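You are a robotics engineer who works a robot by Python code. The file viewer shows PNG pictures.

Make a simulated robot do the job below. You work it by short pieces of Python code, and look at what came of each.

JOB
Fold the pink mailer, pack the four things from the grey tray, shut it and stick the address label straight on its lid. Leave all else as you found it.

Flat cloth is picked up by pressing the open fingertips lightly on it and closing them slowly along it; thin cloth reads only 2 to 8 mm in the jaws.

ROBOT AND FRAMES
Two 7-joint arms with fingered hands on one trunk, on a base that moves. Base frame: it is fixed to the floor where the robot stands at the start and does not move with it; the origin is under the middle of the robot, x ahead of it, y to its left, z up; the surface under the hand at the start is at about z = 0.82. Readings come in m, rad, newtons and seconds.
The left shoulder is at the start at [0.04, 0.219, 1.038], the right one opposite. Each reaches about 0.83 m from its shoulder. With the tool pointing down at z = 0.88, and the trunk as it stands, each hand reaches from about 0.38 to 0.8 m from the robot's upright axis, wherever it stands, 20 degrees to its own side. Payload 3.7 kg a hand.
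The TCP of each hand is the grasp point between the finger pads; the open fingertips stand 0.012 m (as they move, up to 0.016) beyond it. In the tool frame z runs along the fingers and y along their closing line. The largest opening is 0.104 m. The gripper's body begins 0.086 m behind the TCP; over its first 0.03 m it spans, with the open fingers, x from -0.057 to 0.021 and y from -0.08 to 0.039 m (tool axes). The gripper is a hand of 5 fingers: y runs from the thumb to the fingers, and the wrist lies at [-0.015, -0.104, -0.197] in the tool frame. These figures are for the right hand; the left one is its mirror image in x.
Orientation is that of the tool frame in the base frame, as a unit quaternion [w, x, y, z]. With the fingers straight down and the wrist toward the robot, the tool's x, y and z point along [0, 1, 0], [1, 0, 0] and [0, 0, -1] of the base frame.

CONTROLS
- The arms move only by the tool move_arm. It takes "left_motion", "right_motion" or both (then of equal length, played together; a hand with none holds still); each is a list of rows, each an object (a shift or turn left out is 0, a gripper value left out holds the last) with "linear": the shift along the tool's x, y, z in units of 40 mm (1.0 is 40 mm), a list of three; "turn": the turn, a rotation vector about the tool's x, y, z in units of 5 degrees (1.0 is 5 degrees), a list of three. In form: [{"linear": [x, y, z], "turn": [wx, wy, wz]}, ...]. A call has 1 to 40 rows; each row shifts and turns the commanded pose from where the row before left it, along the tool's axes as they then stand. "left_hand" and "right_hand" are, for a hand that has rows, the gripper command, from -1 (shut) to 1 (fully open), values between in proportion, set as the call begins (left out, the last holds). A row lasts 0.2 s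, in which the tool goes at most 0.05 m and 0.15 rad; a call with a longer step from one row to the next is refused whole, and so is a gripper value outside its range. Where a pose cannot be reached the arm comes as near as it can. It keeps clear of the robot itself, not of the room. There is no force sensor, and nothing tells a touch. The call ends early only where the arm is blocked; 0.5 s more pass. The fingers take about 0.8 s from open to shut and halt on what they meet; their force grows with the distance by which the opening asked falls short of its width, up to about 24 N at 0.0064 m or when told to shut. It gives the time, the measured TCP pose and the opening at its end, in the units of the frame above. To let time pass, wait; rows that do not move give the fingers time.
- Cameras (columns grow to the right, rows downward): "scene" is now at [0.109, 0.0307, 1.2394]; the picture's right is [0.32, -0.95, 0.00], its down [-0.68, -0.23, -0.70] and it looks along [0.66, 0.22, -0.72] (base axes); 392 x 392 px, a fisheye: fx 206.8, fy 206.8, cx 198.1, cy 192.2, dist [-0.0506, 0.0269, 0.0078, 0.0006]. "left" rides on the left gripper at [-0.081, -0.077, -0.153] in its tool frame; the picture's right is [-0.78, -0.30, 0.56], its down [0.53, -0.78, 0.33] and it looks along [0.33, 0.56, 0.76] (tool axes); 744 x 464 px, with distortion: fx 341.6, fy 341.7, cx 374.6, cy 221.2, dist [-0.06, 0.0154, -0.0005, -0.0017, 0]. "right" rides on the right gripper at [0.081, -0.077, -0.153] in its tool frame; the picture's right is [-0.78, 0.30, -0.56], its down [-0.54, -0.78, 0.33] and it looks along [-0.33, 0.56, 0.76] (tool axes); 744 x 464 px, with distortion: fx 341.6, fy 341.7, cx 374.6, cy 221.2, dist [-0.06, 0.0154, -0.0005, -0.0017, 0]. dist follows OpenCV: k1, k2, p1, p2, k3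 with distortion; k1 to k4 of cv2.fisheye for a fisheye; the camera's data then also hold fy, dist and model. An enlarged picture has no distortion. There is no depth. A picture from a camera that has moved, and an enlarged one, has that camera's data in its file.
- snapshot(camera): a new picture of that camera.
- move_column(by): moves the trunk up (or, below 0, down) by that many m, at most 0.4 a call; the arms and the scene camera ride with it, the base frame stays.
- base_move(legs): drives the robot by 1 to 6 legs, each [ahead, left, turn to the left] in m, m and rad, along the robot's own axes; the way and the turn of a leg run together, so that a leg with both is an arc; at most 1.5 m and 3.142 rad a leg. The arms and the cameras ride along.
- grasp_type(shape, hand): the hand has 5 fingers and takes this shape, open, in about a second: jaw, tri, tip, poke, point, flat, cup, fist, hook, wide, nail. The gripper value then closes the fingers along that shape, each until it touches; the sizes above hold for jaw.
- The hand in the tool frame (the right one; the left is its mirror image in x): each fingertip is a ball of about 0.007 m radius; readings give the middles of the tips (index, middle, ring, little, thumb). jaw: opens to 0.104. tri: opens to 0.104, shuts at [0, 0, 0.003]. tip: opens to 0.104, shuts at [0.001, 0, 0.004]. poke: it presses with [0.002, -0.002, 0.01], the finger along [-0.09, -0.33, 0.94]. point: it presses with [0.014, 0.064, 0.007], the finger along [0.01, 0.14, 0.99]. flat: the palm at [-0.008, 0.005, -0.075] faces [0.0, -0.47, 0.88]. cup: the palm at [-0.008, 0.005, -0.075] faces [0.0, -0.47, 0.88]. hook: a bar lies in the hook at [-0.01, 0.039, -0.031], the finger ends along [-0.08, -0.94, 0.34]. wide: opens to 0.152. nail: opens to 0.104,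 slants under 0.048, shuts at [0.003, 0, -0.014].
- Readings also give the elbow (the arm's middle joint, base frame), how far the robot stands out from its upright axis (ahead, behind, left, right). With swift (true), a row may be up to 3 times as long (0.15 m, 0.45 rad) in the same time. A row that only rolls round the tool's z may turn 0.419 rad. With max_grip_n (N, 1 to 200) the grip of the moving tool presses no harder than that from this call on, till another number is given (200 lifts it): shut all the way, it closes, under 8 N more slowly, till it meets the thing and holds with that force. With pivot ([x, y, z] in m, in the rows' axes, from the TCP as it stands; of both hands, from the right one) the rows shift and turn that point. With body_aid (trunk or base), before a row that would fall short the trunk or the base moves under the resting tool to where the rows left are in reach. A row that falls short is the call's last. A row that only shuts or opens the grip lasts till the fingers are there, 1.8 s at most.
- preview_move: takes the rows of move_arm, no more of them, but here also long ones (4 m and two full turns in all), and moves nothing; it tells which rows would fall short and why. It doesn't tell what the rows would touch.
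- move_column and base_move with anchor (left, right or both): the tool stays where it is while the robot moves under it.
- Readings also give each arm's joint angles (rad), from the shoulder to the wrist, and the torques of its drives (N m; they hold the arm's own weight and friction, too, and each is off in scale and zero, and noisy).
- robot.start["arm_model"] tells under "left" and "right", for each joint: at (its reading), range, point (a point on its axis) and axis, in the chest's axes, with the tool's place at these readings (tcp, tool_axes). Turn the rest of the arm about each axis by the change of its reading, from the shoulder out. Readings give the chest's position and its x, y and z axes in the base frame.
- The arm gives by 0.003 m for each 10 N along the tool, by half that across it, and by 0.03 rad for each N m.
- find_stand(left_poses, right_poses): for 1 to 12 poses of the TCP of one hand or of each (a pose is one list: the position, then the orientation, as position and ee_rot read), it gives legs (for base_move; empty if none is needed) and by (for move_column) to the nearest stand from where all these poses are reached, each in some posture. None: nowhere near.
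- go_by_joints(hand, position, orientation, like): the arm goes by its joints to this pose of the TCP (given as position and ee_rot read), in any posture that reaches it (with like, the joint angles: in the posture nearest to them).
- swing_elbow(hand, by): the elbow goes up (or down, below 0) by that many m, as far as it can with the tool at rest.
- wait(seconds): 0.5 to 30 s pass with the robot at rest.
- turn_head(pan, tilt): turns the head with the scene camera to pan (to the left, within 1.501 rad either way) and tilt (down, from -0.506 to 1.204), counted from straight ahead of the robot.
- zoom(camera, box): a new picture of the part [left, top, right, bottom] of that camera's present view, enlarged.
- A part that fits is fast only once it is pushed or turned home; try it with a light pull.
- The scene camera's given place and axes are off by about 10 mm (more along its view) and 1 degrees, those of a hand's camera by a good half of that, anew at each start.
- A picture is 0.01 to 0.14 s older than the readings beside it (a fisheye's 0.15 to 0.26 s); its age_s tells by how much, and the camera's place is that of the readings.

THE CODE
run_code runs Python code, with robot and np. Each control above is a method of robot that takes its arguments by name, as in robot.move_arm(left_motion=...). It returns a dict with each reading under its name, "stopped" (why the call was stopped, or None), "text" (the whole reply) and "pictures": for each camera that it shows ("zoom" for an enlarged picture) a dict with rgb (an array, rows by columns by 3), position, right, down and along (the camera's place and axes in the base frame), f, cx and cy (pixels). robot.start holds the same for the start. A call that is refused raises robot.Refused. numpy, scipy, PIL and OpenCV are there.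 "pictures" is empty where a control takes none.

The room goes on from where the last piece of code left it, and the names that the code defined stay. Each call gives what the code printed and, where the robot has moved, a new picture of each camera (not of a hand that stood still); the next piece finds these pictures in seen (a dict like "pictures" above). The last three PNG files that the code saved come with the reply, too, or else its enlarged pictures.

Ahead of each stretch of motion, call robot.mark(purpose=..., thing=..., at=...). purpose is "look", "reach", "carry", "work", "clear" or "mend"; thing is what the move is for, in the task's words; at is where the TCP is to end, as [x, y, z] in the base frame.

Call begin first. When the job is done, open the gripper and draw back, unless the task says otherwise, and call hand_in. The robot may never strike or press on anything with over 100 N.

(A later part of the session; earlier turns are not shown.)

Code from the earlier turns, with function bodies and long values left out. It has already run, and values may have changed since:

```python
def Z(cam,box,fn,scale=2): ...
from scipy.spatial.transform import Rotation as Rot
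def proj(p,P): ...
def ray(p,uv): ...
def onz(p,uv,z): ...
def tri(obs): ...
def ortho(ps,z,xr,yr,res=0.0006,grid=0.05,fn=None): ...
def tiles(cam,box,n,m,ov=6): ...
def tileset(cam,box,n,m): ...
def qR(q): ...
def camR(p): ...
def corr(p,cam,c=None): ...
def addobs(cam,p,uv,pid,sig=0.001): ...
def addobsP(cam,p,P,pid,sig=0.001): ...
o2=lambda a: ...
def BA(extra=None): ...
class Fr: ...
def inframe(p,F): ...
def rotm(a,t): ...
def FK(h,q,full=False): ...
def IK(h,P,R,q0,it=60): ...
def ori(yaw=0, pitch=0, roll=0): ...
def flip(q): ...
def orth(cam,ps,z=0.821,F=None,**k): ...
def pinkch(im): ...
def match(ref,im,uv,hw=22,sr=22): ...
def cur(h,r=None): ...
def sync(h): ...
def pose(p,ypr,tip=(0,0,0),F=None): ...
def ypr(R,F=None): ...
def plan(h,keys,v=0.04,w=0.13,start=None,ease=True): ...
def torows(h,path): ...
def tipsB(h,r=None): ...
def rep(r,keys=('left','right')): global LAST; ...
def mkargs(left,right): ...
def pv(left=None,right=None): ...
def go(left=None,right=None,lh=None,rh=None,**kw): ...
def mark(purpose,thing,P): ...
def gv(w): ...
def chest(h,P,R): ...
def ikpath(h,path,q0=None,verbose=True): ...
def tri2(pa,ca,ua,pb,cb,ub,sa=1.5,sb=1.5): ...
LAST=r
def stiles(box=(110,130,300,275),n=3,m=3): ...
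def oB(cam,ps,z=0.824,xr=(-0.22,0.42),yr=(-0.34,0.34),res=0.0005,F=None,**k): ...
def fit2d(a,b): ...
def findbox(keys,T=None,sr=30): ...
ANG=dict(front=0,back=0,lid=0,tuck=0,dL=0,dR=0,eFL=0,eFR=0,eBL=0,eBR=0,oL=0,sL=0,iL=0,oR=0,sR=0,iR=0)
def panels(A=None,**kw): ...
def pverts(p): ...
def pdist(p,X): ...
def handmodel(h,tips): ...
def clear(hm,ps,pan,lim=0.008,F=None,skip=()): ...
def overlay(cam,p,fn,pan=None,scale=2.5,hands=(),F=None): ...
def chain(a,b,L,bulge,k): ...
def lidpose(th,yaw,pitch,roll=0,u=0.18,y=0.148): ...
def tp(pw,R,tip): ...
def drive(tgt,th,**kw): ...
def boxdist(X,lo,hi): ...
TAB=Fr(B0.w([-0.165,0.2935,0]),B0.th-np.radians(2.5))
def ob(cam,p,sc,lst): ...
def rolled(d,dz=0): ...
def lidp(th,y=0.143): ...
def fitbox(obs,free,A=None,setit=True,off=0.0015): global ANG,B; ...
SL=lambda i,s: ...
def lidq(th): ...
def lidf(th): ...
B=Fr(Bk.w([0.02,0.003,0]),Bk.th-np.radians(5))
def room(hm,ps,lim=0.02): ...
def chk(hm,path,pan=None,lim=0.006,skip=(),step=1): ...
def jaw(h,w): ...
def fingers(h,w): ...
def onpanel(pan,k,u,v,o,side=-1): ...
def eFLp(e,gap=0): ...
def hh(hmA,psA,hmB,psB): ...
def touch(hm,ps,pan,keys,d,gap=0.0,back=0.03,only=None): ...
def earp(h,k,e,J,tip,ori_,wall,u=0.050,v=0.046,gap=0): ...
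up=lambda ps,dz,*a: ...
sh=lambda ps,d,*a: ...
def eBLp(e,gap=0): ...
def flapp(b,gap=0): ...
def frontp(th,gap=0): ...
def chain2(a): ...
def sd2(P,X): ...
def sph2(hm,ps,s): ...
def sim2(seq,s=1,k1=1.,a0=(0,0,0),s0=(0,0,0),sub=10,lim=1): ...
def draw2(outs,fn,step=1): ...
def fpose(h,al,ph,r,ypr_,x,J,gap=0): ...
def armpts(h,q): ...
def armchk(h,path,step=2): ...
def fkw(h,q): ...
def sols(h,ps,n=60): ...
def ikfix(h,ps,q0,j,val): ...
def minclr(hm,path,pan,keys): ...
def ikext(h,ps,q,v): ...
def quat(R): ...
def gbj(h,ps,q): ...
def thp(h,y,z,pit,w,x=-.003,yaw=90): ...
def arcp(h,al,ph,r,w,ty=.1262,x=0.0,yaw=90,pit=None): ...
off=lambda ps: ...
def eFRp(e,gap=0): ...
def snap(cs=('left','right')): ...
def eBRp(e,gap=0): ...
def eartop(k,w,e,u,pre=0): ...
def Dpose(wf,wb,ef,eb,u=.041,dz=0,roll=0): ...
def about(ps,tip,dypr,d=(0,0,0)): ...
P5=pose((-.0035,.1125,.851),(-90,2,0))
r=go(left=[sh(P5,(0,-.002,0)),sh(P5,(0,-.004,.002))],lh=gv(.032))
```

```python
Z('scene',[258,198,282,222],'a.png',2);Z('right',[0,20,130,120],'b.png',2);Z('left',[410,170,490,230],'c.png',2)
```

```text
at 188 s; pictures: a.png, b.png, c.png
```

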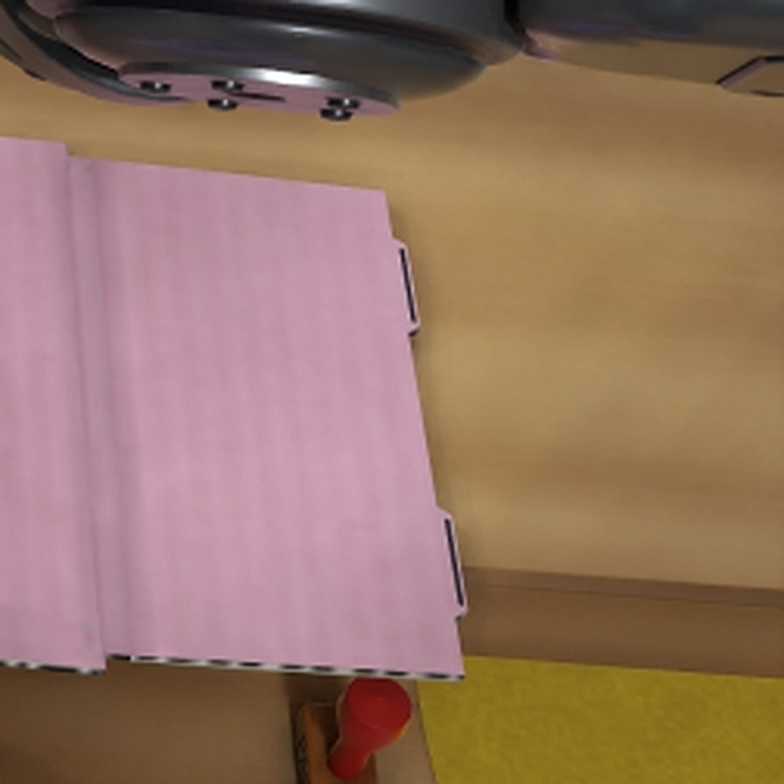

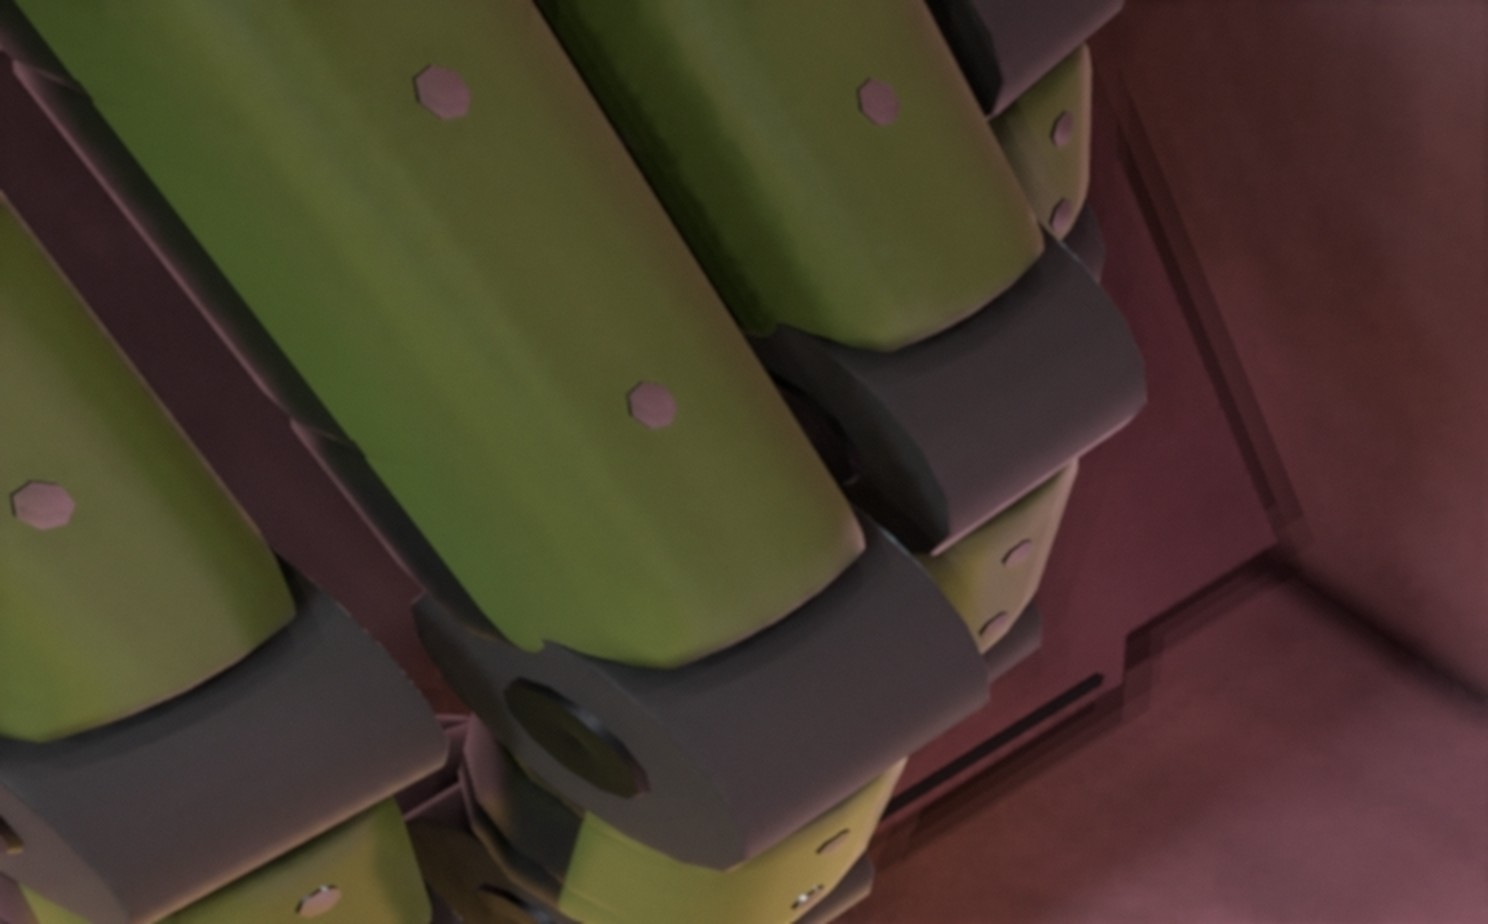

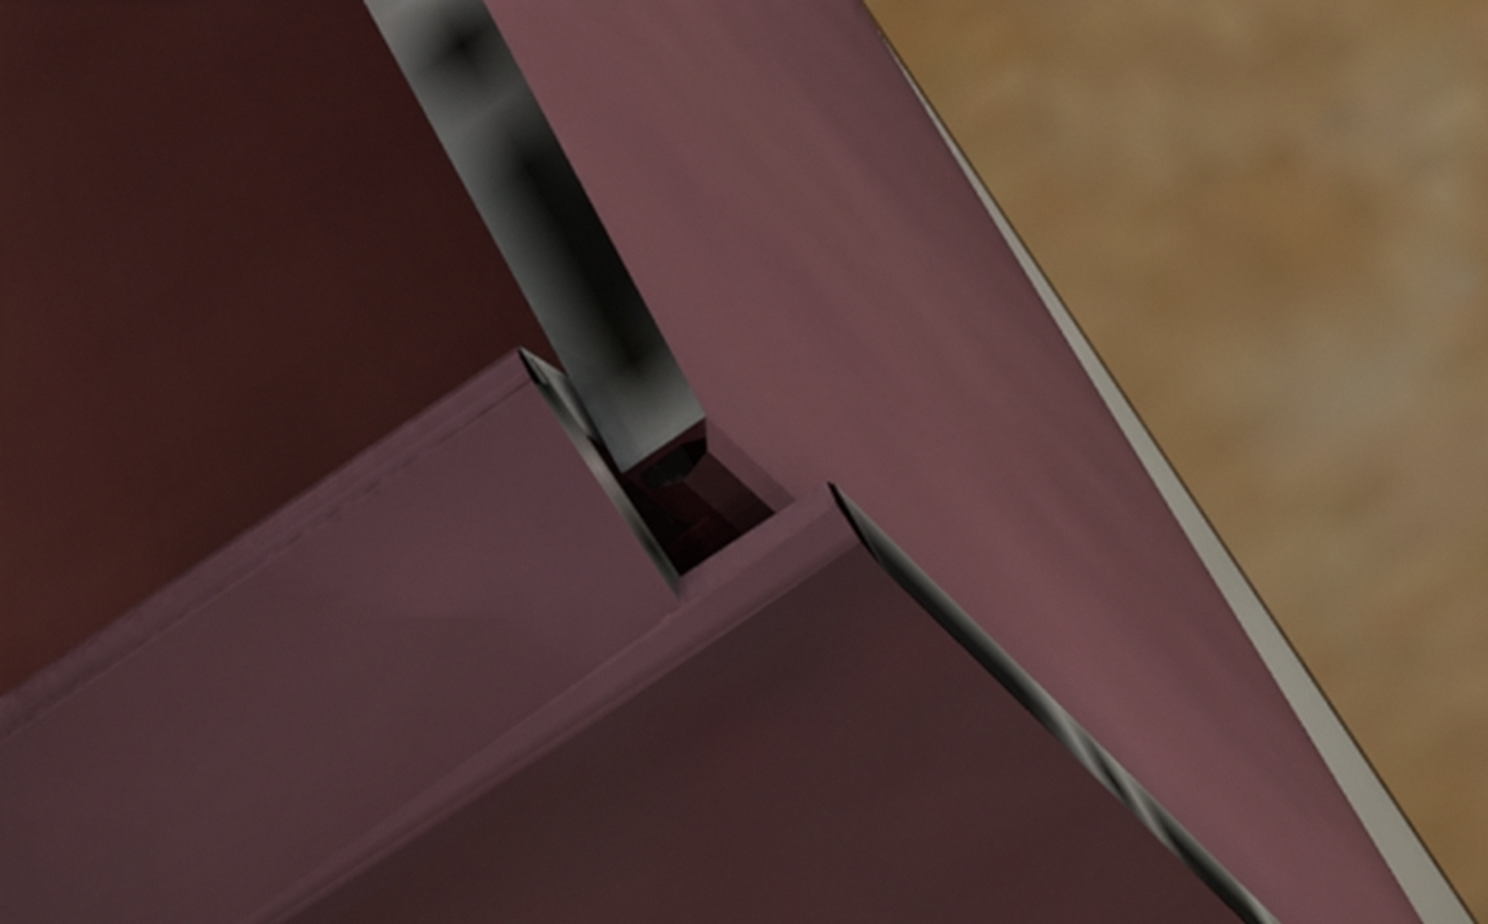

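```python
ANG.update(front=89,back=89,oL=90,eFL=90,eBL=90,sL=85,iL=95,lid=15,eFR=76)
P5=pose((.006,.1125,.848),(-90,2,0))
mark('work','left inner wall of the pink mailer',P5[0])
r=go(left=plan('left',[sh(P5,(0,-.002,0)),P5],.006),lh=gv(.002),max_grip_n=9);print(tipsB('left')[[0,1,2,4]])
hmLp=handmodel('left',r['left_fingertips']);R6=jaw('right',.055);hmR6=handmodel('right',R6)
for o in((0,20,0),(10,22,-5),(15,25,-8)):
    T0=pose((-.037,.1115,.8965+.007+.002),o,R6[0]);print(o,clear(hmR6,T0,panels(),.012),hh(hmR6,T0,hmLp,cur('left')))
pz=Z('scene',[145,165,195,225],'s.png',2)
```

```text
t 189.7 stopped None
  left [0.0047 0.1149 0.8487] [-90.    2.    0.5] w 0.0237 jaw err mm [-1.3  2.4  0.7] rot [-0.  -0.5  0. ] 
    q [1.22, 0.522, -1.421, 1.052, -1.152, 1.166, 1.791] tq [15.38, 3.51, 5.62, 1.19, 0.29, -0.27, -0.09]
[[-0.001   0.0896  0.8457]
 [ 0.015   0.0905  0.8463]
 [ 0.0329  0.0917  0.8487]
 [ 0.0047  0.1266  0.8457]]
(0, 20, 0) index/sL:1 index/iL:1 index/oL:3 index/eFL:6 middle/iL:10 middle/sL:10 middleM/palm:7
(10, 22, -5) index/sL:1 index/iL:1 index/oL:3 index/eFL:6 middle/iL:10 middle/sL:10 middleM/palm:5
(15, 25, -8) index/sL:1 index/iL:1 index/oL:3 index/eFL:6 middle/iL:10 middle/sL:10 middleM/palm:5
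at 190 s; pictures: scene, left, s.png
```

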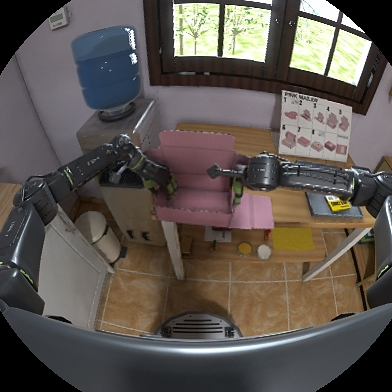

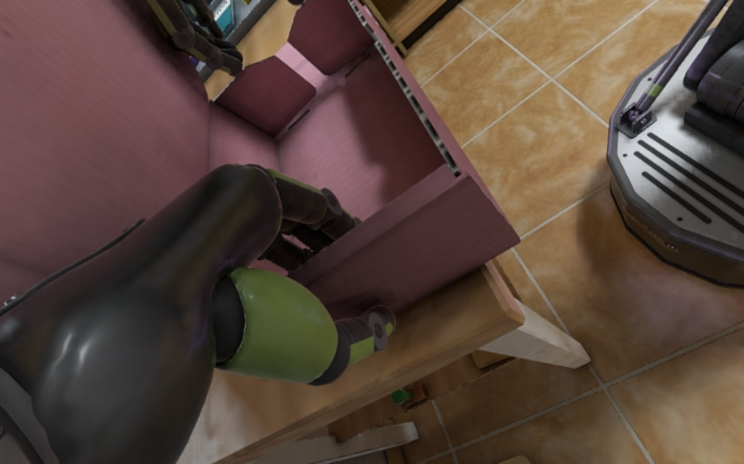

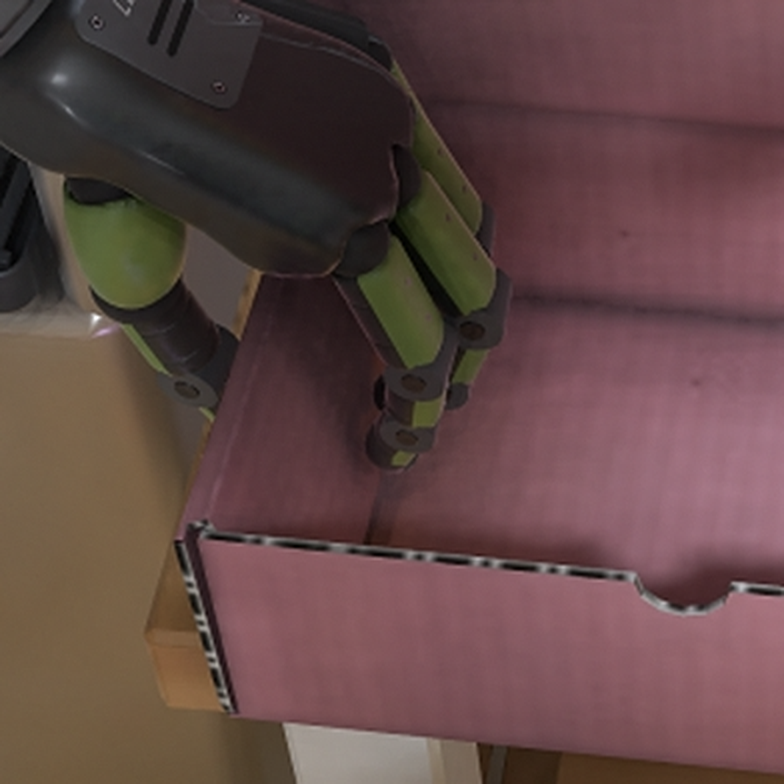

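```python
r=go(left=[P5,P5,P5],lh=-1,max_grip_n=14);print(tipsB('left')[[0,1,2,3,4]])
pz=Z('scene',[145,165,195,225],'s.png',2);pr=Z('right',[0,0,200,200],'r.png',1)
```

```text
t 191.0 stopped None
  left [0.007  0.1192 0.8469] [-89.6   1.8   0.3] w 0.0173 jaw err mm [ 1.   6.7 -1.1] rot [ 0.2 -0.3  0.5] 
    q [1.222, 0.525, -1.421, 1.045, -1.154, 1.168, 1.789] tq [15.54, -0.85, 6.56, 3.37, 1.63, -0.5, -0.05]
[[0.0017 0.1024 0.8447]
 [0.018  0.1018 0.845 ]
 [0.0352 0.1004 0.8483]
 [0.0492 0.0999 0.8594]
 [0.007  0.1217 0.8462]]
at 191 s; pictures: scene, left, s.png, r.png
```

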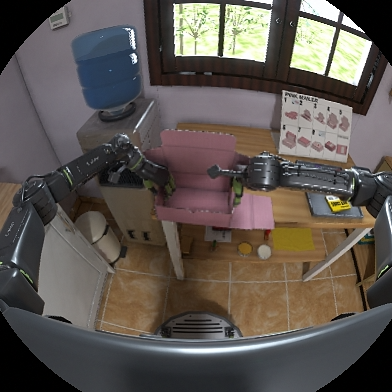

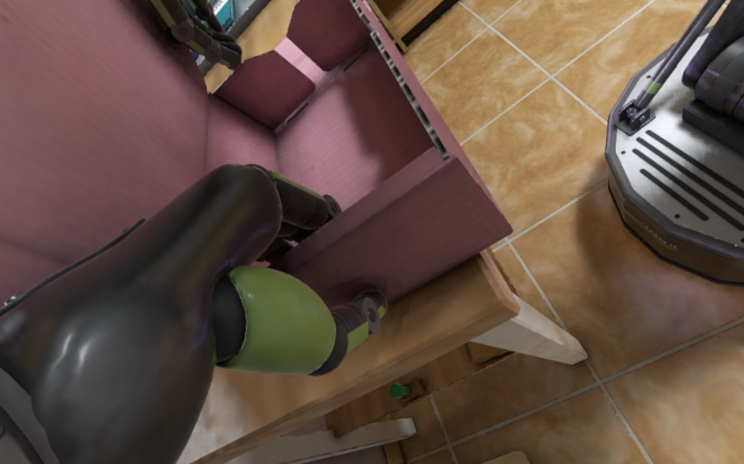

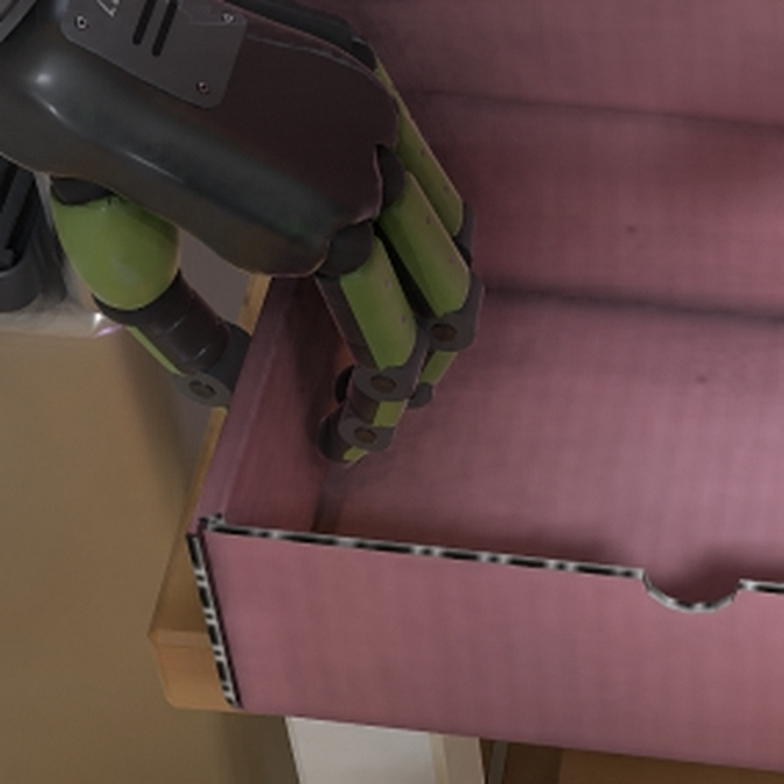

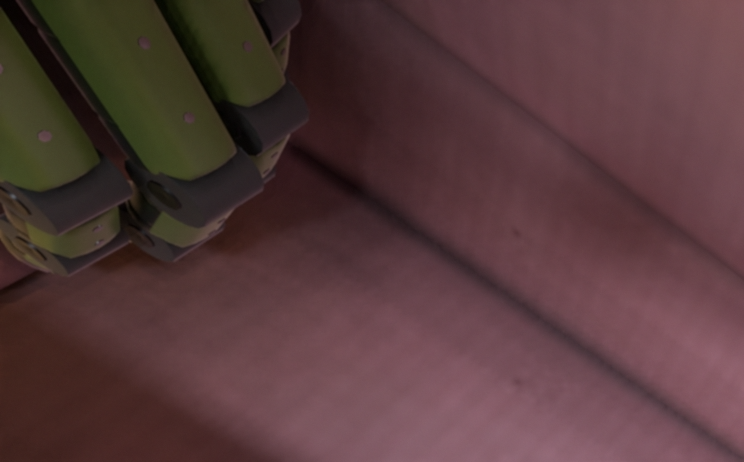

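```python
P6=sh(P5,(.0005,.005,0));R6=jaw('right',.065);hmR6=handmodel('right',R6);hmLp=handmodel('left',LAST['left_fingertips'])
T0=pose((-.038,.1105,.8965+.007+.014),(5,24,-4),R6[0])
k=[up(cur('right'),.018),pose((-.05,-.05,.935),(5,12,0)),sh(T0,(-.012,-.035,.008)),T0];p=plan('right',k,.04);chk(hmR6,p,panels(),.008);print([hh(hmR6,x,hmLp,cur('left')) for x in p[-4:]]);ikpath('right',p)
pl=[P6]*len(p);r=robot.preview_move(**mkargs(pl,p));print(r['text'][:80]);assert 'every row' in r['text']
mark('reach','top of the left wall of the pink mailer',T0[0]);r=go(left=pl,right=p);print(tipsB('right')[[0,1,4]],tipsB('left')[[0,1,4]])
pics=snap();pan=panels();overlay('right',pics['right'],'r.png',pan,2);overlay('left',pics['left'],'l.png',pan,2);pz=Z('scene',[145,135,265,235],'s0.png',1);overlay('scene',pz,'s.png',pan,3)
```

```text
row 0 middleP/dR:1 middleM/dR:2 ringP/dR:6 ringM/dR:6
['index/palm:70', 'index/palm:45', 'index/palm:26', 'middleM/palm:12']
right 0.58(j4) 0.51(j4) 0.44(j6) 0.32(j6) 0.22(j6) 0.15(j6) 0.16(j6) 0.21(j6)
every row is in reach
left fingertips at the last pose, as now bent (base frame)
t 193.6 stopped None
  left [0.0044 0.1206 0.8475] [-89.8   1.9   0.4] w 0.0152 jaw err mm [-2.1  3.1 -0.5] rot [ 0.1 -0.4  0.2] 
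    q [1.22, 0.531, -1.419, 1.054, -1.15, 1.168, 1.787] tq [16.06, 2.56, 5.92, 1.97, 0.67, -0.32, -0.08]
  right [-0.0769  0.1023  0.9078] [ 5.3 24.2 -4.2] w 0.0643 jaw err mm [-1.5  0.7  2.1] rot [-0.2 -0.2  0.2] 
    q [1.22, -0.106, -1.747, 1.651, 0.183, -1.801, 1.744] tq [13.24, -2.24, 6.59, 2.34, -0.82, 0.0, 0.16]
[[-0.0406  0.1116  0.9189]
 [-0.0376  0.094   0.9205]
 [-0.1117  0.098   0.8887]] [[-0.0009  0.1039  0.8453]
 [ 0.0154  0.1032  0.8457]
 [ 0.0042  0.1224  0.8463]]
at 194 s; pictures: scene, right, l.png, s0.png, s.png
```

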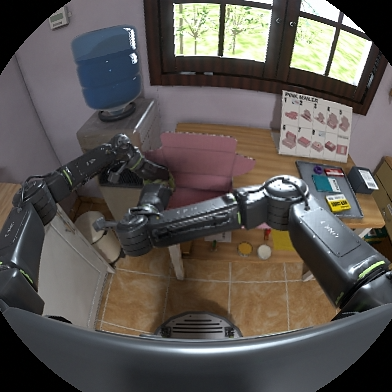

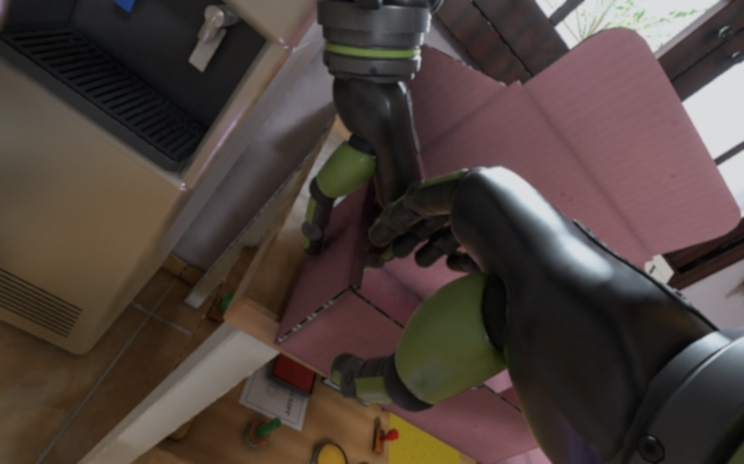

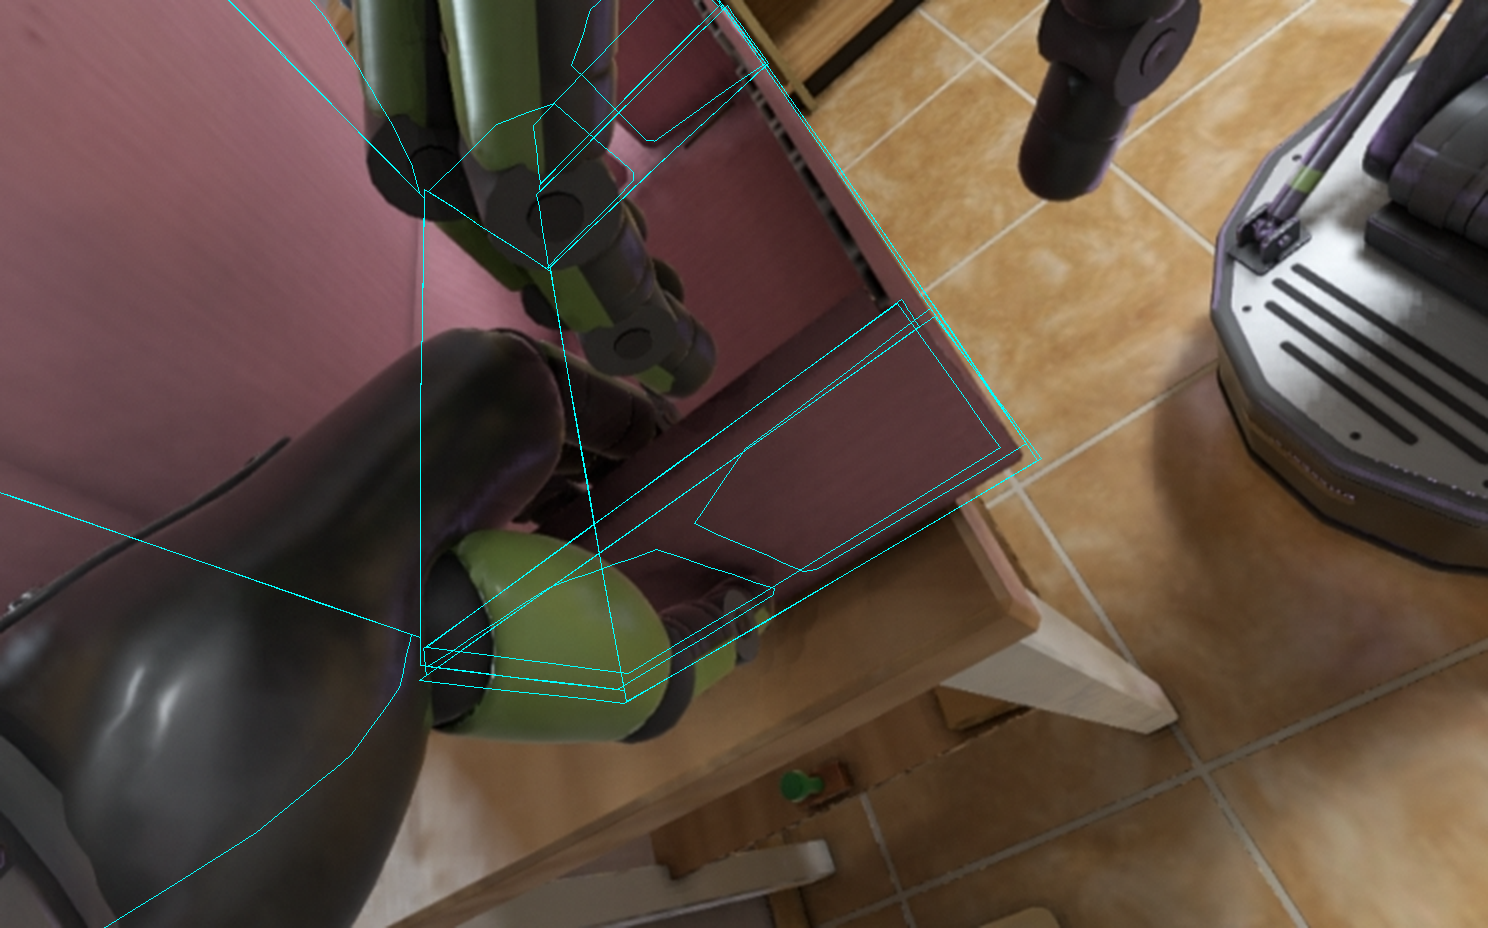

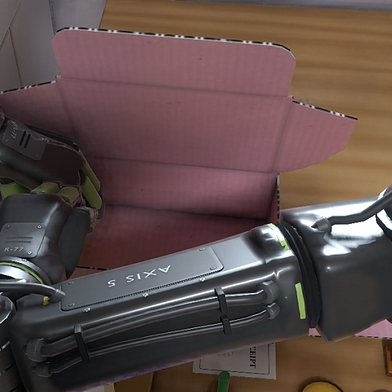

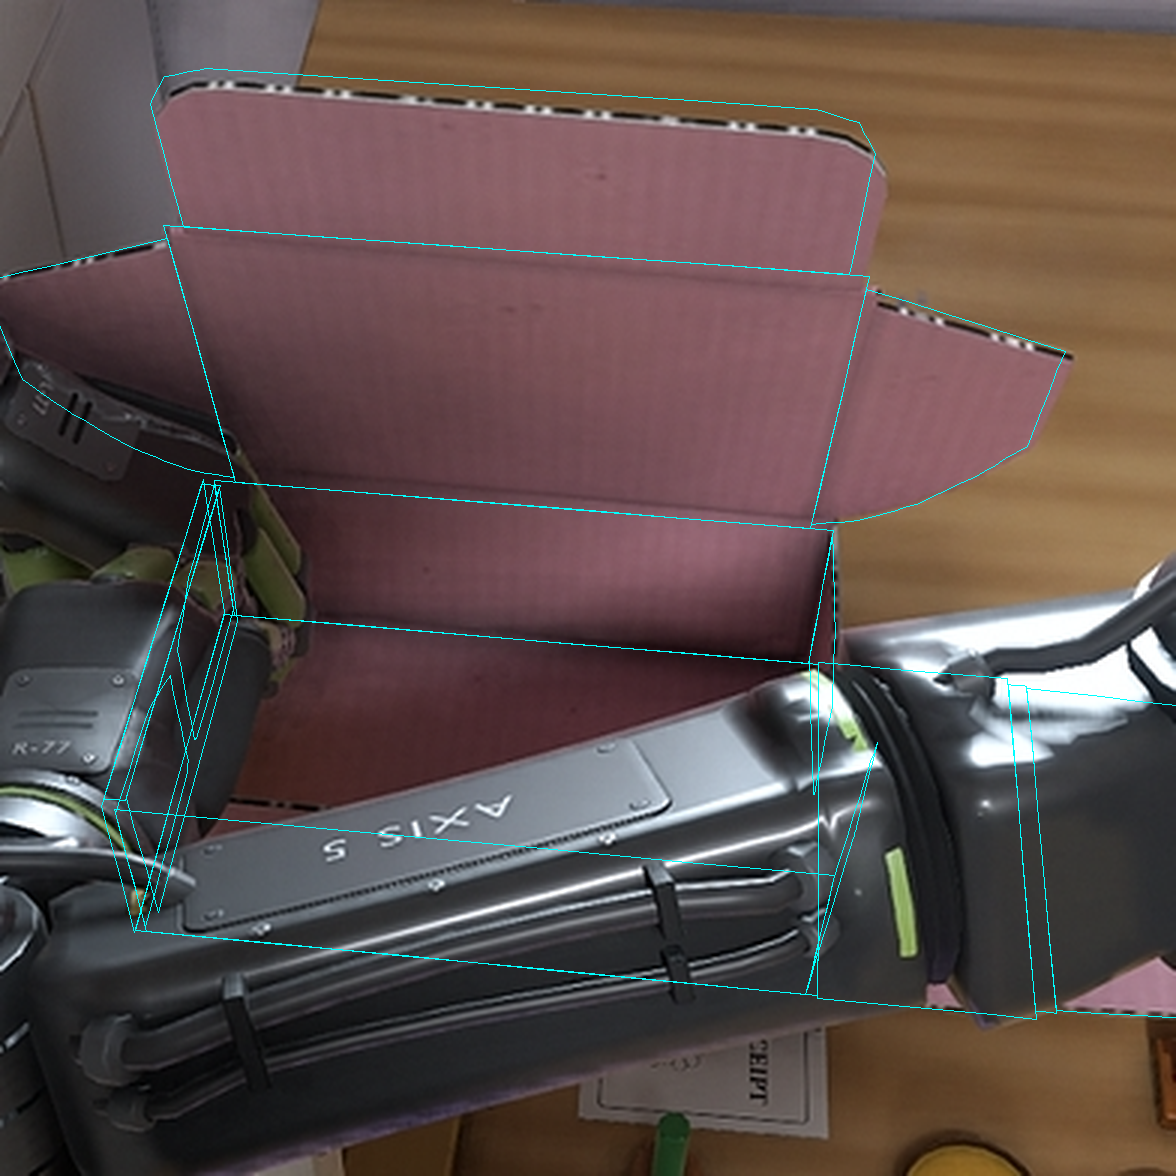

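```python
T1=sh(T0,(.001,-.001,-.014));T2=up(T1,-.012)
mark('work','top of the left wall of the pink mailer',T2[0]);r=go(right=[up(T1,.006),T1,up(T1,-.006),T2,T2],max_grip_n=15);print(tipsB('right')[[0,1,4]],tipsB('left')[[0,1,4]])
pl=Z('left',[260,100,540,300],'l.png',2);pr=Z('right',[270,180,450,360],'r.png',2)
```

```text
t 195.1 stopped None
  right [-0.0767  0.1027  0.8889] [ 5.1 25.6 -3.8] w 0.0653 jaw err mm [-2.3  2.2  9.2] rot [ 0.3 -1.6  0.1] 
    q [1.093, -0.094, -1.712, 1.618, 0.021, -1.78, 1.684] tq [7.65, -0.4, 3.46, 0.01, 1.52, 0.35, 0.01]
[[-0.0372  0.1123  0.904 ]
 [-0.0377  0.0943  0.9025]
 [-0.111   0.0987  0.869 ]] [[0.0009 0.1028 0.8444]
 [0.0167 0.1028 0.8456]
 [0.0065 0.1223 0.8452]]
at 195 s; pictures: scene, right, l.png, r.png
```

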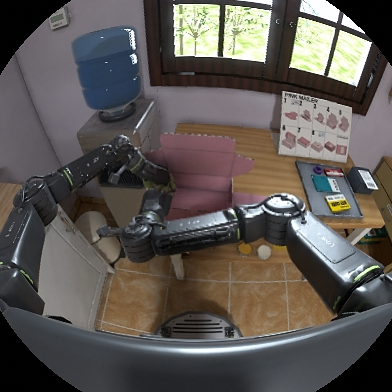

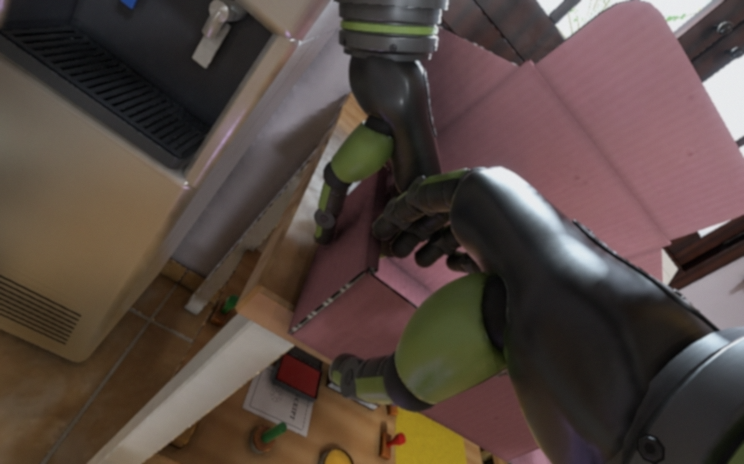

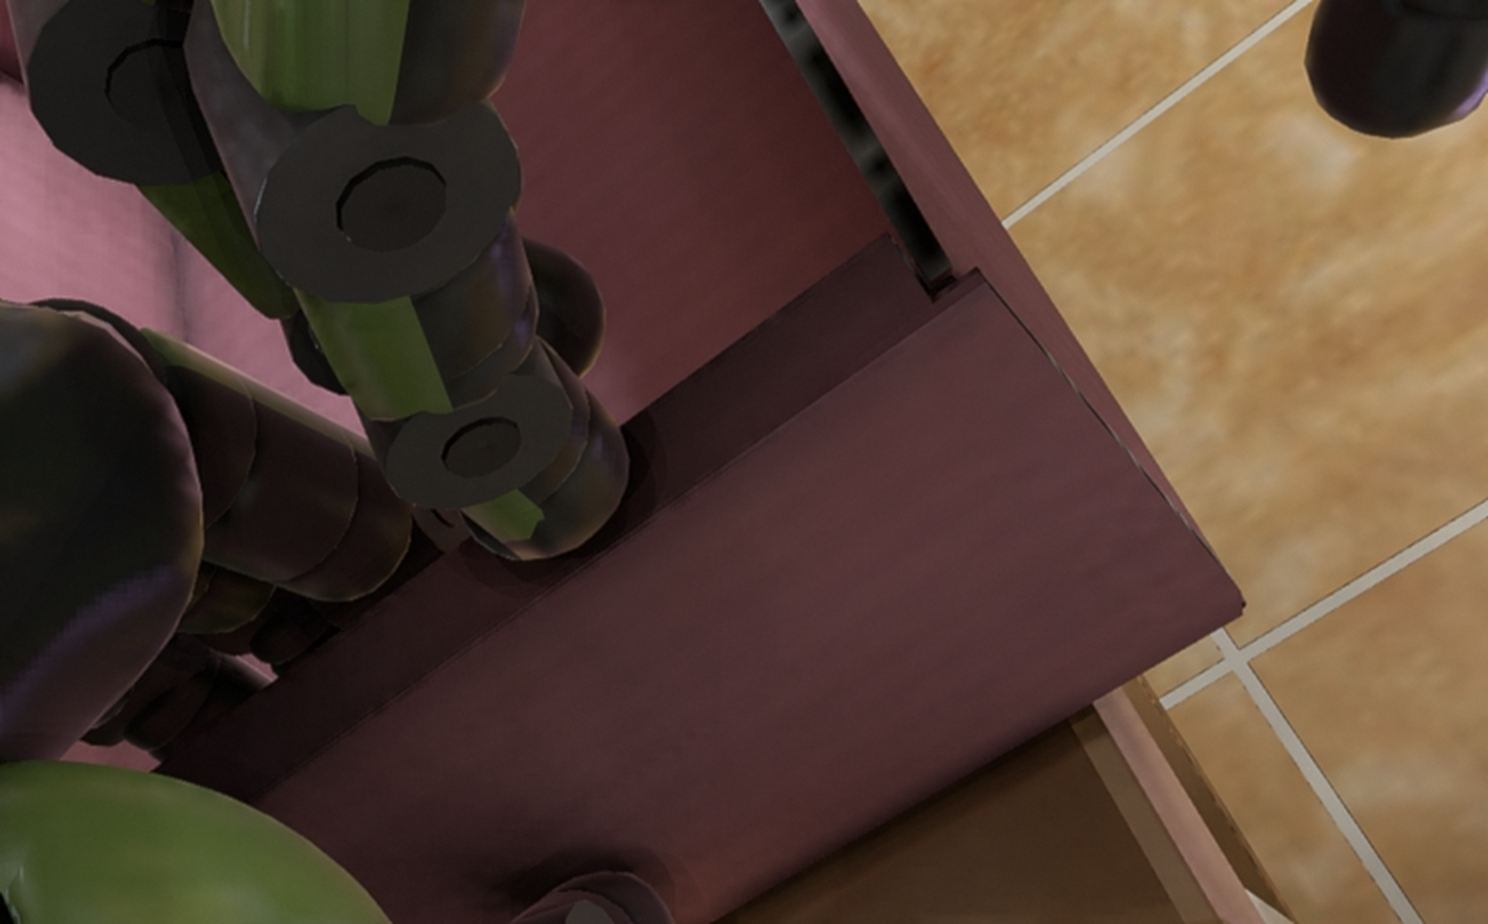

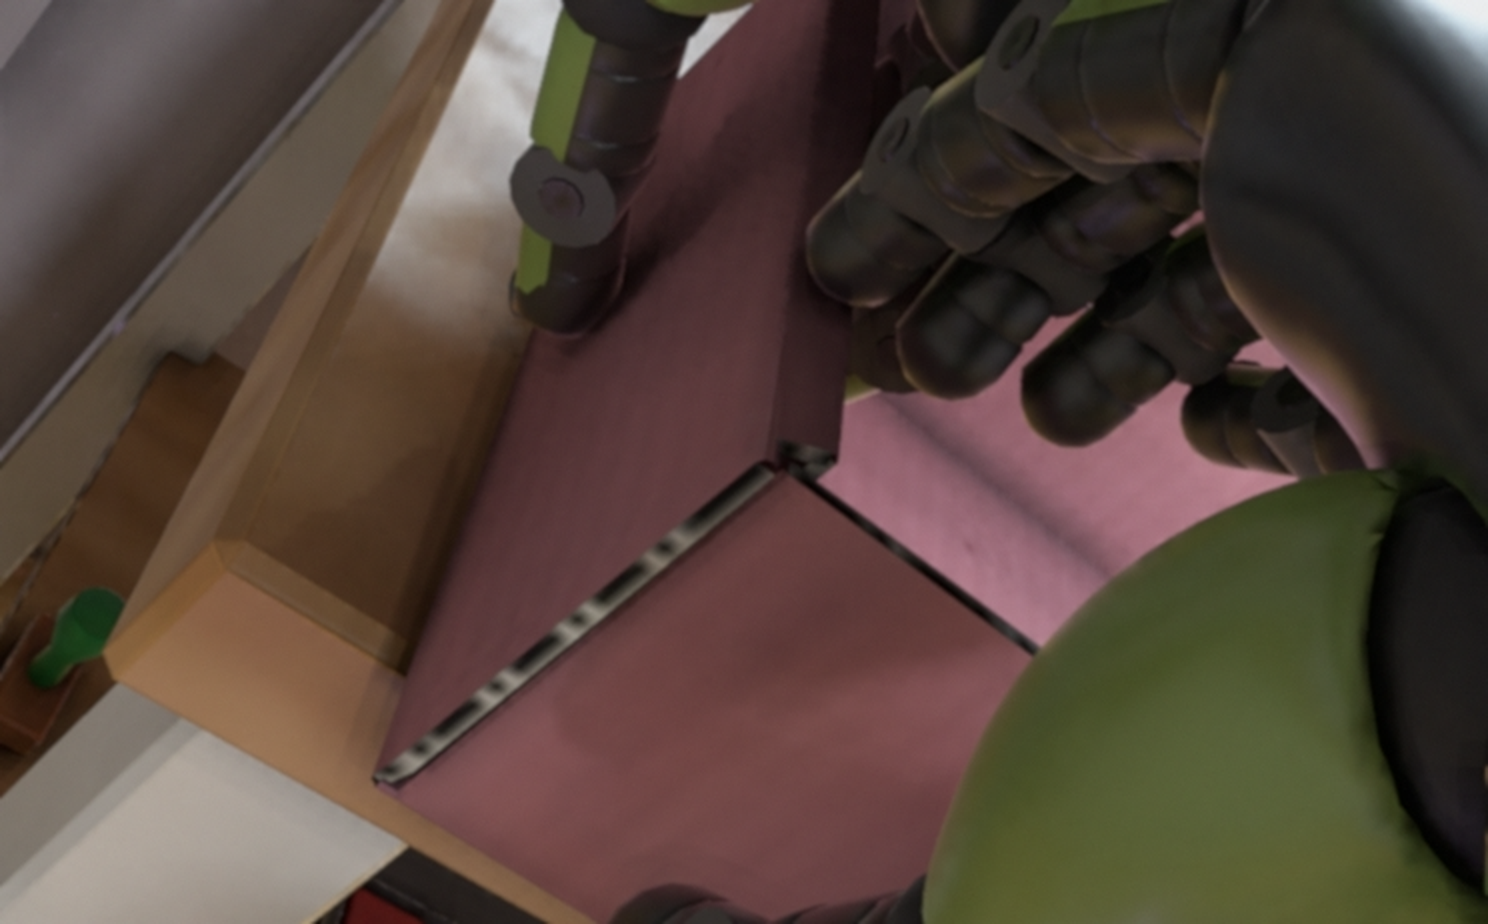

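```python
r=go(left=[P6,P6],max_grip_n=4);print(tipsB('right')[[0]],tipsB('left')[[0,1,4]])
T3=sh(T2,(0,-.001,-.008));r=go(right=[sh(T2,(0,-.001,-.004)),T3,T3]);print(tipsB('right')[[0]],tipsB('left')[[0,1,4]])
pl=Z('left',[260,100,540,300],'l.png',1);pr=Z('right',[330,230,420,310],'r.png',2)
```

```text
t 196.0 stopped None
  left [0.0043 0.1181 0.849 ] [-89.8   2.    0.3] w 0.0135 jaw err mm [-2.2  0.6  1. ] rot [-0.  -0.3  0.2] 
    q [1.218, 0.524, -1.419, 1.042, -1.15, 1.169, 1.782] tq [16.38, 1.99, 6.59, 2.04, 0.96, -0.09, -0.12]
[[-0.0354  0.1111  0.9009]] [[-0.0011  0.0998  0.8458]
 [ 0.0151  0.0998  0.8459]
 [ 0.0043  0.1232  0.8465]]
t 197.1 stopped None
  right [-0.0747  0.1019  0.8866] [ 4.9 26.9 -3.6] w 0.0656 jaw err mm [-0.3  2.4 14.9] rot [ 0.6 -2.9  0. ] 
    q [1.045, -0.089, -1.681, 1.607, -0.054, -1.773, 1.648] tq [2.87, 0.81, 1.17, -0.13, 3.79, 0.9, -0.18]
[[-0.0352  0.1112  0.9015]] [[-0.001   0.1003  0.8462]
 [ 0.0152  0.1003  0.8463]
 [ 0.0044  0.1238  0.8469]]
at 197 s; pictures: scene, left, l.png, r.png
```

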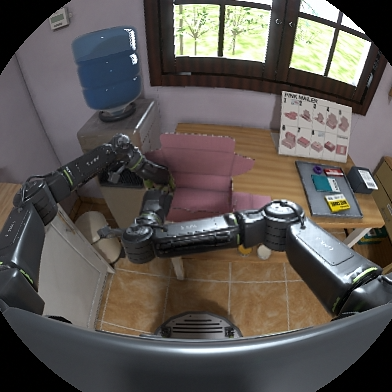

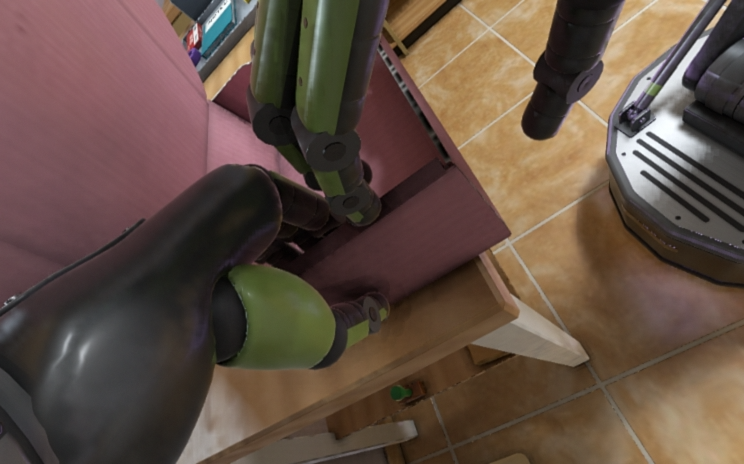

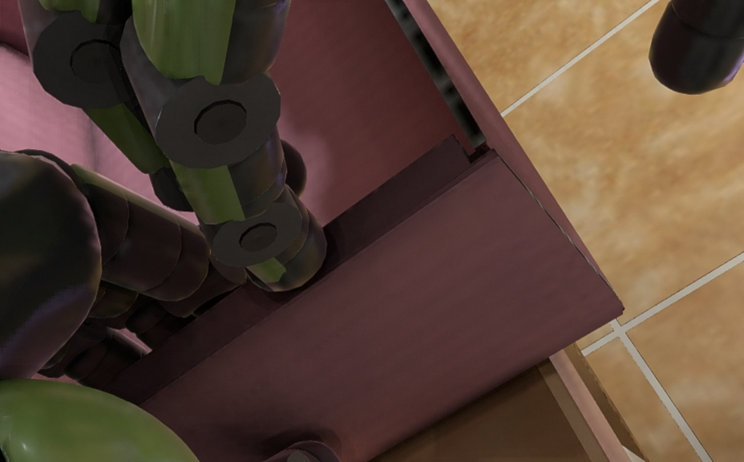

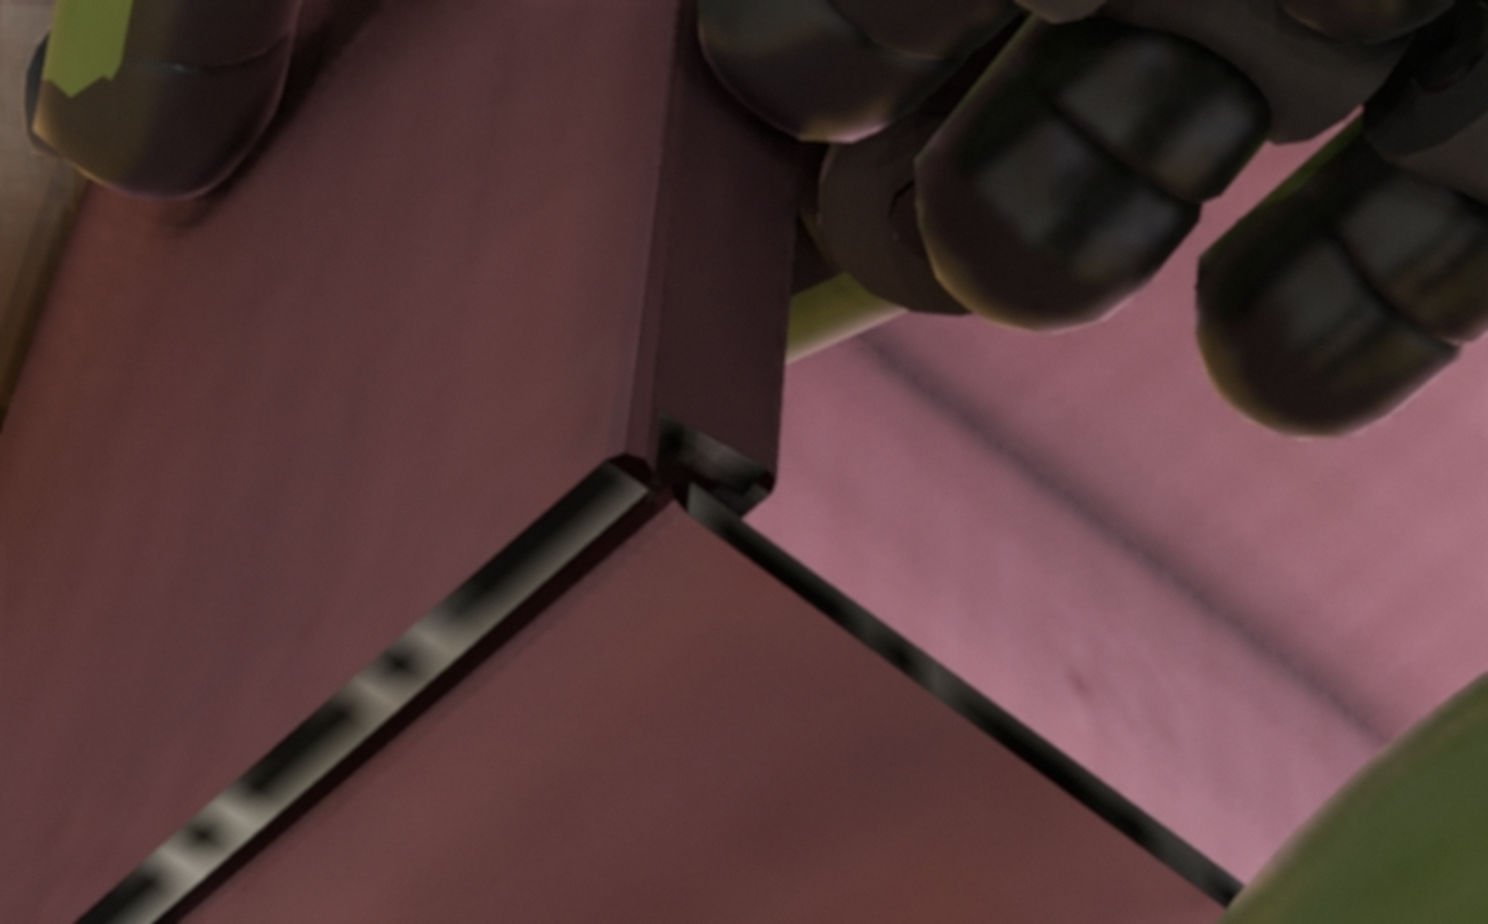

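```python
ANG.update(sL=90,iL=90,front=90,back=90,lid=18)
B=Fr(B.w([.002,-.0015,0]),B.th-np.radians(.5));Bold=B
piv=B.w([0.002,.113,0]);dth=np.radians(-7);Bn=Fr(piv+Rot.from_euler('z',dth).apply(B.w([0,0,0])-piv),B.th+dth);B=Bn
print('table x of',[np.round(TAB.l(B.w(p))[:2],3) for p in([0,0,0],[-.07,-.19,0],[-.068,-.266,0],[0,-.11,0])])
r55=jaw('right',.055);hr55=handmodel('right',r55)
KR=[fpose('right',0,0,.020,(86,58,0),-.064,r55,.012),fpose('right',14,6,.022,(86,58,0),-.060,r55),fpose('right',30,13,.023,(86,57,0),-.045,r55),fpose('right',45,19,.024,(86,56,0),-.022,r55),fpose('right',62,25,.027,(86,54,0),-.010,r55),thp('right',.147,.873,52,.055,-.008,86),thp('right',.129,.873,48,.055,-.005,88),thp('right',.1262,.8546,34,.055),thp('right',.1245,.848,2,.01)]
for k in KR: print(B.l(k[0]),room(hr55,k,.02))
for q in (np.array([0.5,.7,-.7,1.,-.4,1.2,1.1]),np.array([0.5,.7,-.7,1.,2.6,-1.2,-2.0])):
    for v in(-.7,-1.2,-1.7):
        s=''
        for k in KR:
            q,e=ikfix('right',k,q,2,v);s+=' [%.1f %.1f %.1f %.1f]%s'%(*q[3:],'X' if e>.002 else '')
        print(v,s)
B=Bold
```

```text
table x of [array([ 0.038, -0.142]), array([-0.062, -0.318]), array([-0.072, -0.394]), array([ 0.02 , -0.251])]
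[-0.068  -0.2386  0.7473]  little/table:17
[-0.064  -0.2482  0.7915]  little/table:16
[-0.0491 -0.2367  0.8394] 
[-0.0261 -0.2158  0.8702] 
[-0.0142 -0.1871  0.8946] 
[-0.0067 -0.1279  0.9031] 
[-0.0043 -0.1078  0.9017] 
[-0.003  -0.0987  0.8773] 
[-0.003  -0.1116  0.8517]  thumb/table:19
-0.7  [0.9 -0.4 1.4 0.9] [1.1 -0.3 1.3 0.9] [1.3 -0.3 1.1 1.0] [1.4 -0.3 1.1 1.1] [1.5 -0.4 1.0 1.3] [1.5 -0.6 0.8 1.4] [1.5 -0.8 0.8 1.6] [1.5 -1.2 0.9 1.9] [1.6 -1.9 1.3 2.4]
-1.2  [0.9 0.0 1.3 0.7] [1.1 0.1 1.2 0.7] [1.3 0.1 1.1 0.8] [1.4 0.0 1.0 0.9] [1.5 -0.0 0.9 1.0] [1.5 -0.1 0.7 1.1] [1.5 -0.3 0.7 1.2] [1.5 -0.7 0.7 1.7] [1.6 -1.6 1.0 2.5]
-1.7  [0.9 0.4 1.4 0.5] [1.1 0.4 1.3 0.5] [1.3 0.4 1.2 0.6] [1.4 0.4 1.1 0.7] [1.5 0.3 0.9 0.8] [1.5 0.3 0.8 0.8] [1.5 0.2 0.7 0.9] [1.5 -0.2 0.6 1.3] [1.6 -1.3 0.7 2.5]
-0.7  [0.9 2.8 -1.4 -2.3] [1.1 2.8 -1.3 -2.2] [1.3 2.9 -1.1 -2.1] [1.4 2.8 -1.1 -2.0] [1.5 2.7 -1.0 -1.9] [1.5 2.5 -0.8 -1.7] [1.5 2.4 -0.8 -1.6] [1.5 1.9 -0.9 -1.2] [1.6 1.2 -1.3 -0.7]
-1.2  [0.9 3.2 -1.3 -2.5] [1.1 3.2 -1.2 -2.4] [1.3 3.2 -1.1 -2.4] [1.4 3.2 -1.0 -2.3] [1.5 3.1 -0.9 -2.2] [1.5 3.0 -0.7 -2.1] [1.5 2.9 -0.7 -1.9] [1.5 2.4 -0.7 -1.5] [1.6 1.5 -1.0 -0.7]
-1.7  [0.9 3.5 -1.4 -2.6] [1.1 3.5 -1.3 -2.6] [1.3 3.5 -1.2 -2.5] [1.4 3.5 -1.1 -2.5] [1.5 3.5 -0.9 -2.4] [1.5 3.5 -0.8 -2.4] [1.5 3.4 -0.7 -2.2] [1.5 2.9 -0.6 -1.8] [1.6 1.8 -0.7 -0.7]
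at 197 s; pictures: none, as the robot has not moved
```

```python
ANG.update(eFR=77)
def earR(e,gap=0):
    pan=panels(eFR=e);c=onpanel(pan,'eFR',.052,.048,.0085+gap);return pose(c,(42,32,0),r55[4])
s0=earR(77,.010);c=cur('right')
k=[sh(c,(-.004,-.003,.02)),pose((-.07,.0,.935),(15,24,0)),pose((-.025,-.105,.935),(36,30,0)),up(s0,.018),s0];p=plan('right',k,.04);chk(hr55,p,panels(),.008);ikpath('right',p)
r=robot.preview_move(**mkargs(None,p));print(r['text'][:80]);assert 'every row' in r['text']
mark('reach','front right ear of the pink mailer',s0[0]);r=go(right=p,rh=gv(.055))
pics=snap();pan=panels();overlay('right',pics['right'],'r.png',pan,2);overlay('left',pics['left'],'l.png',pan,2);pz=Z('scene',[145,135,280,245],'s0.png',1);overlay('scene',pz,'s.png',pan,3)
```

```text
row 0 index/sL:1 index/iL:1 index/oL:4 index/eFL:6
right 0.23(j6) 0.25(j6) 0.31(j6) 0.42(j6) 0.34(j4) 0.32(j4) 0.36(j4) 0.51(j4) 0.55(j4)
every row is in reach
right fingertips at the last pose, as now bent (base frame
t 200.0 stopped None
  right [-0.0092 -0.1218  0.8919] [41.9 31.8 -0.2] w 0.0548 jaw err mm [-2.7  2.  -0.4] rot [-0.3  0.1 -0.2] 
    q [0.984, 0.981, -1.517, 1.995, -0.162, -0.449, 1.386] tq [10.87, 2.84, 7.37, 3.21, -0.22, 0.35, 0.09]
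at 200 s; pictures: scene, right, l.png, s0.png, s.png
```

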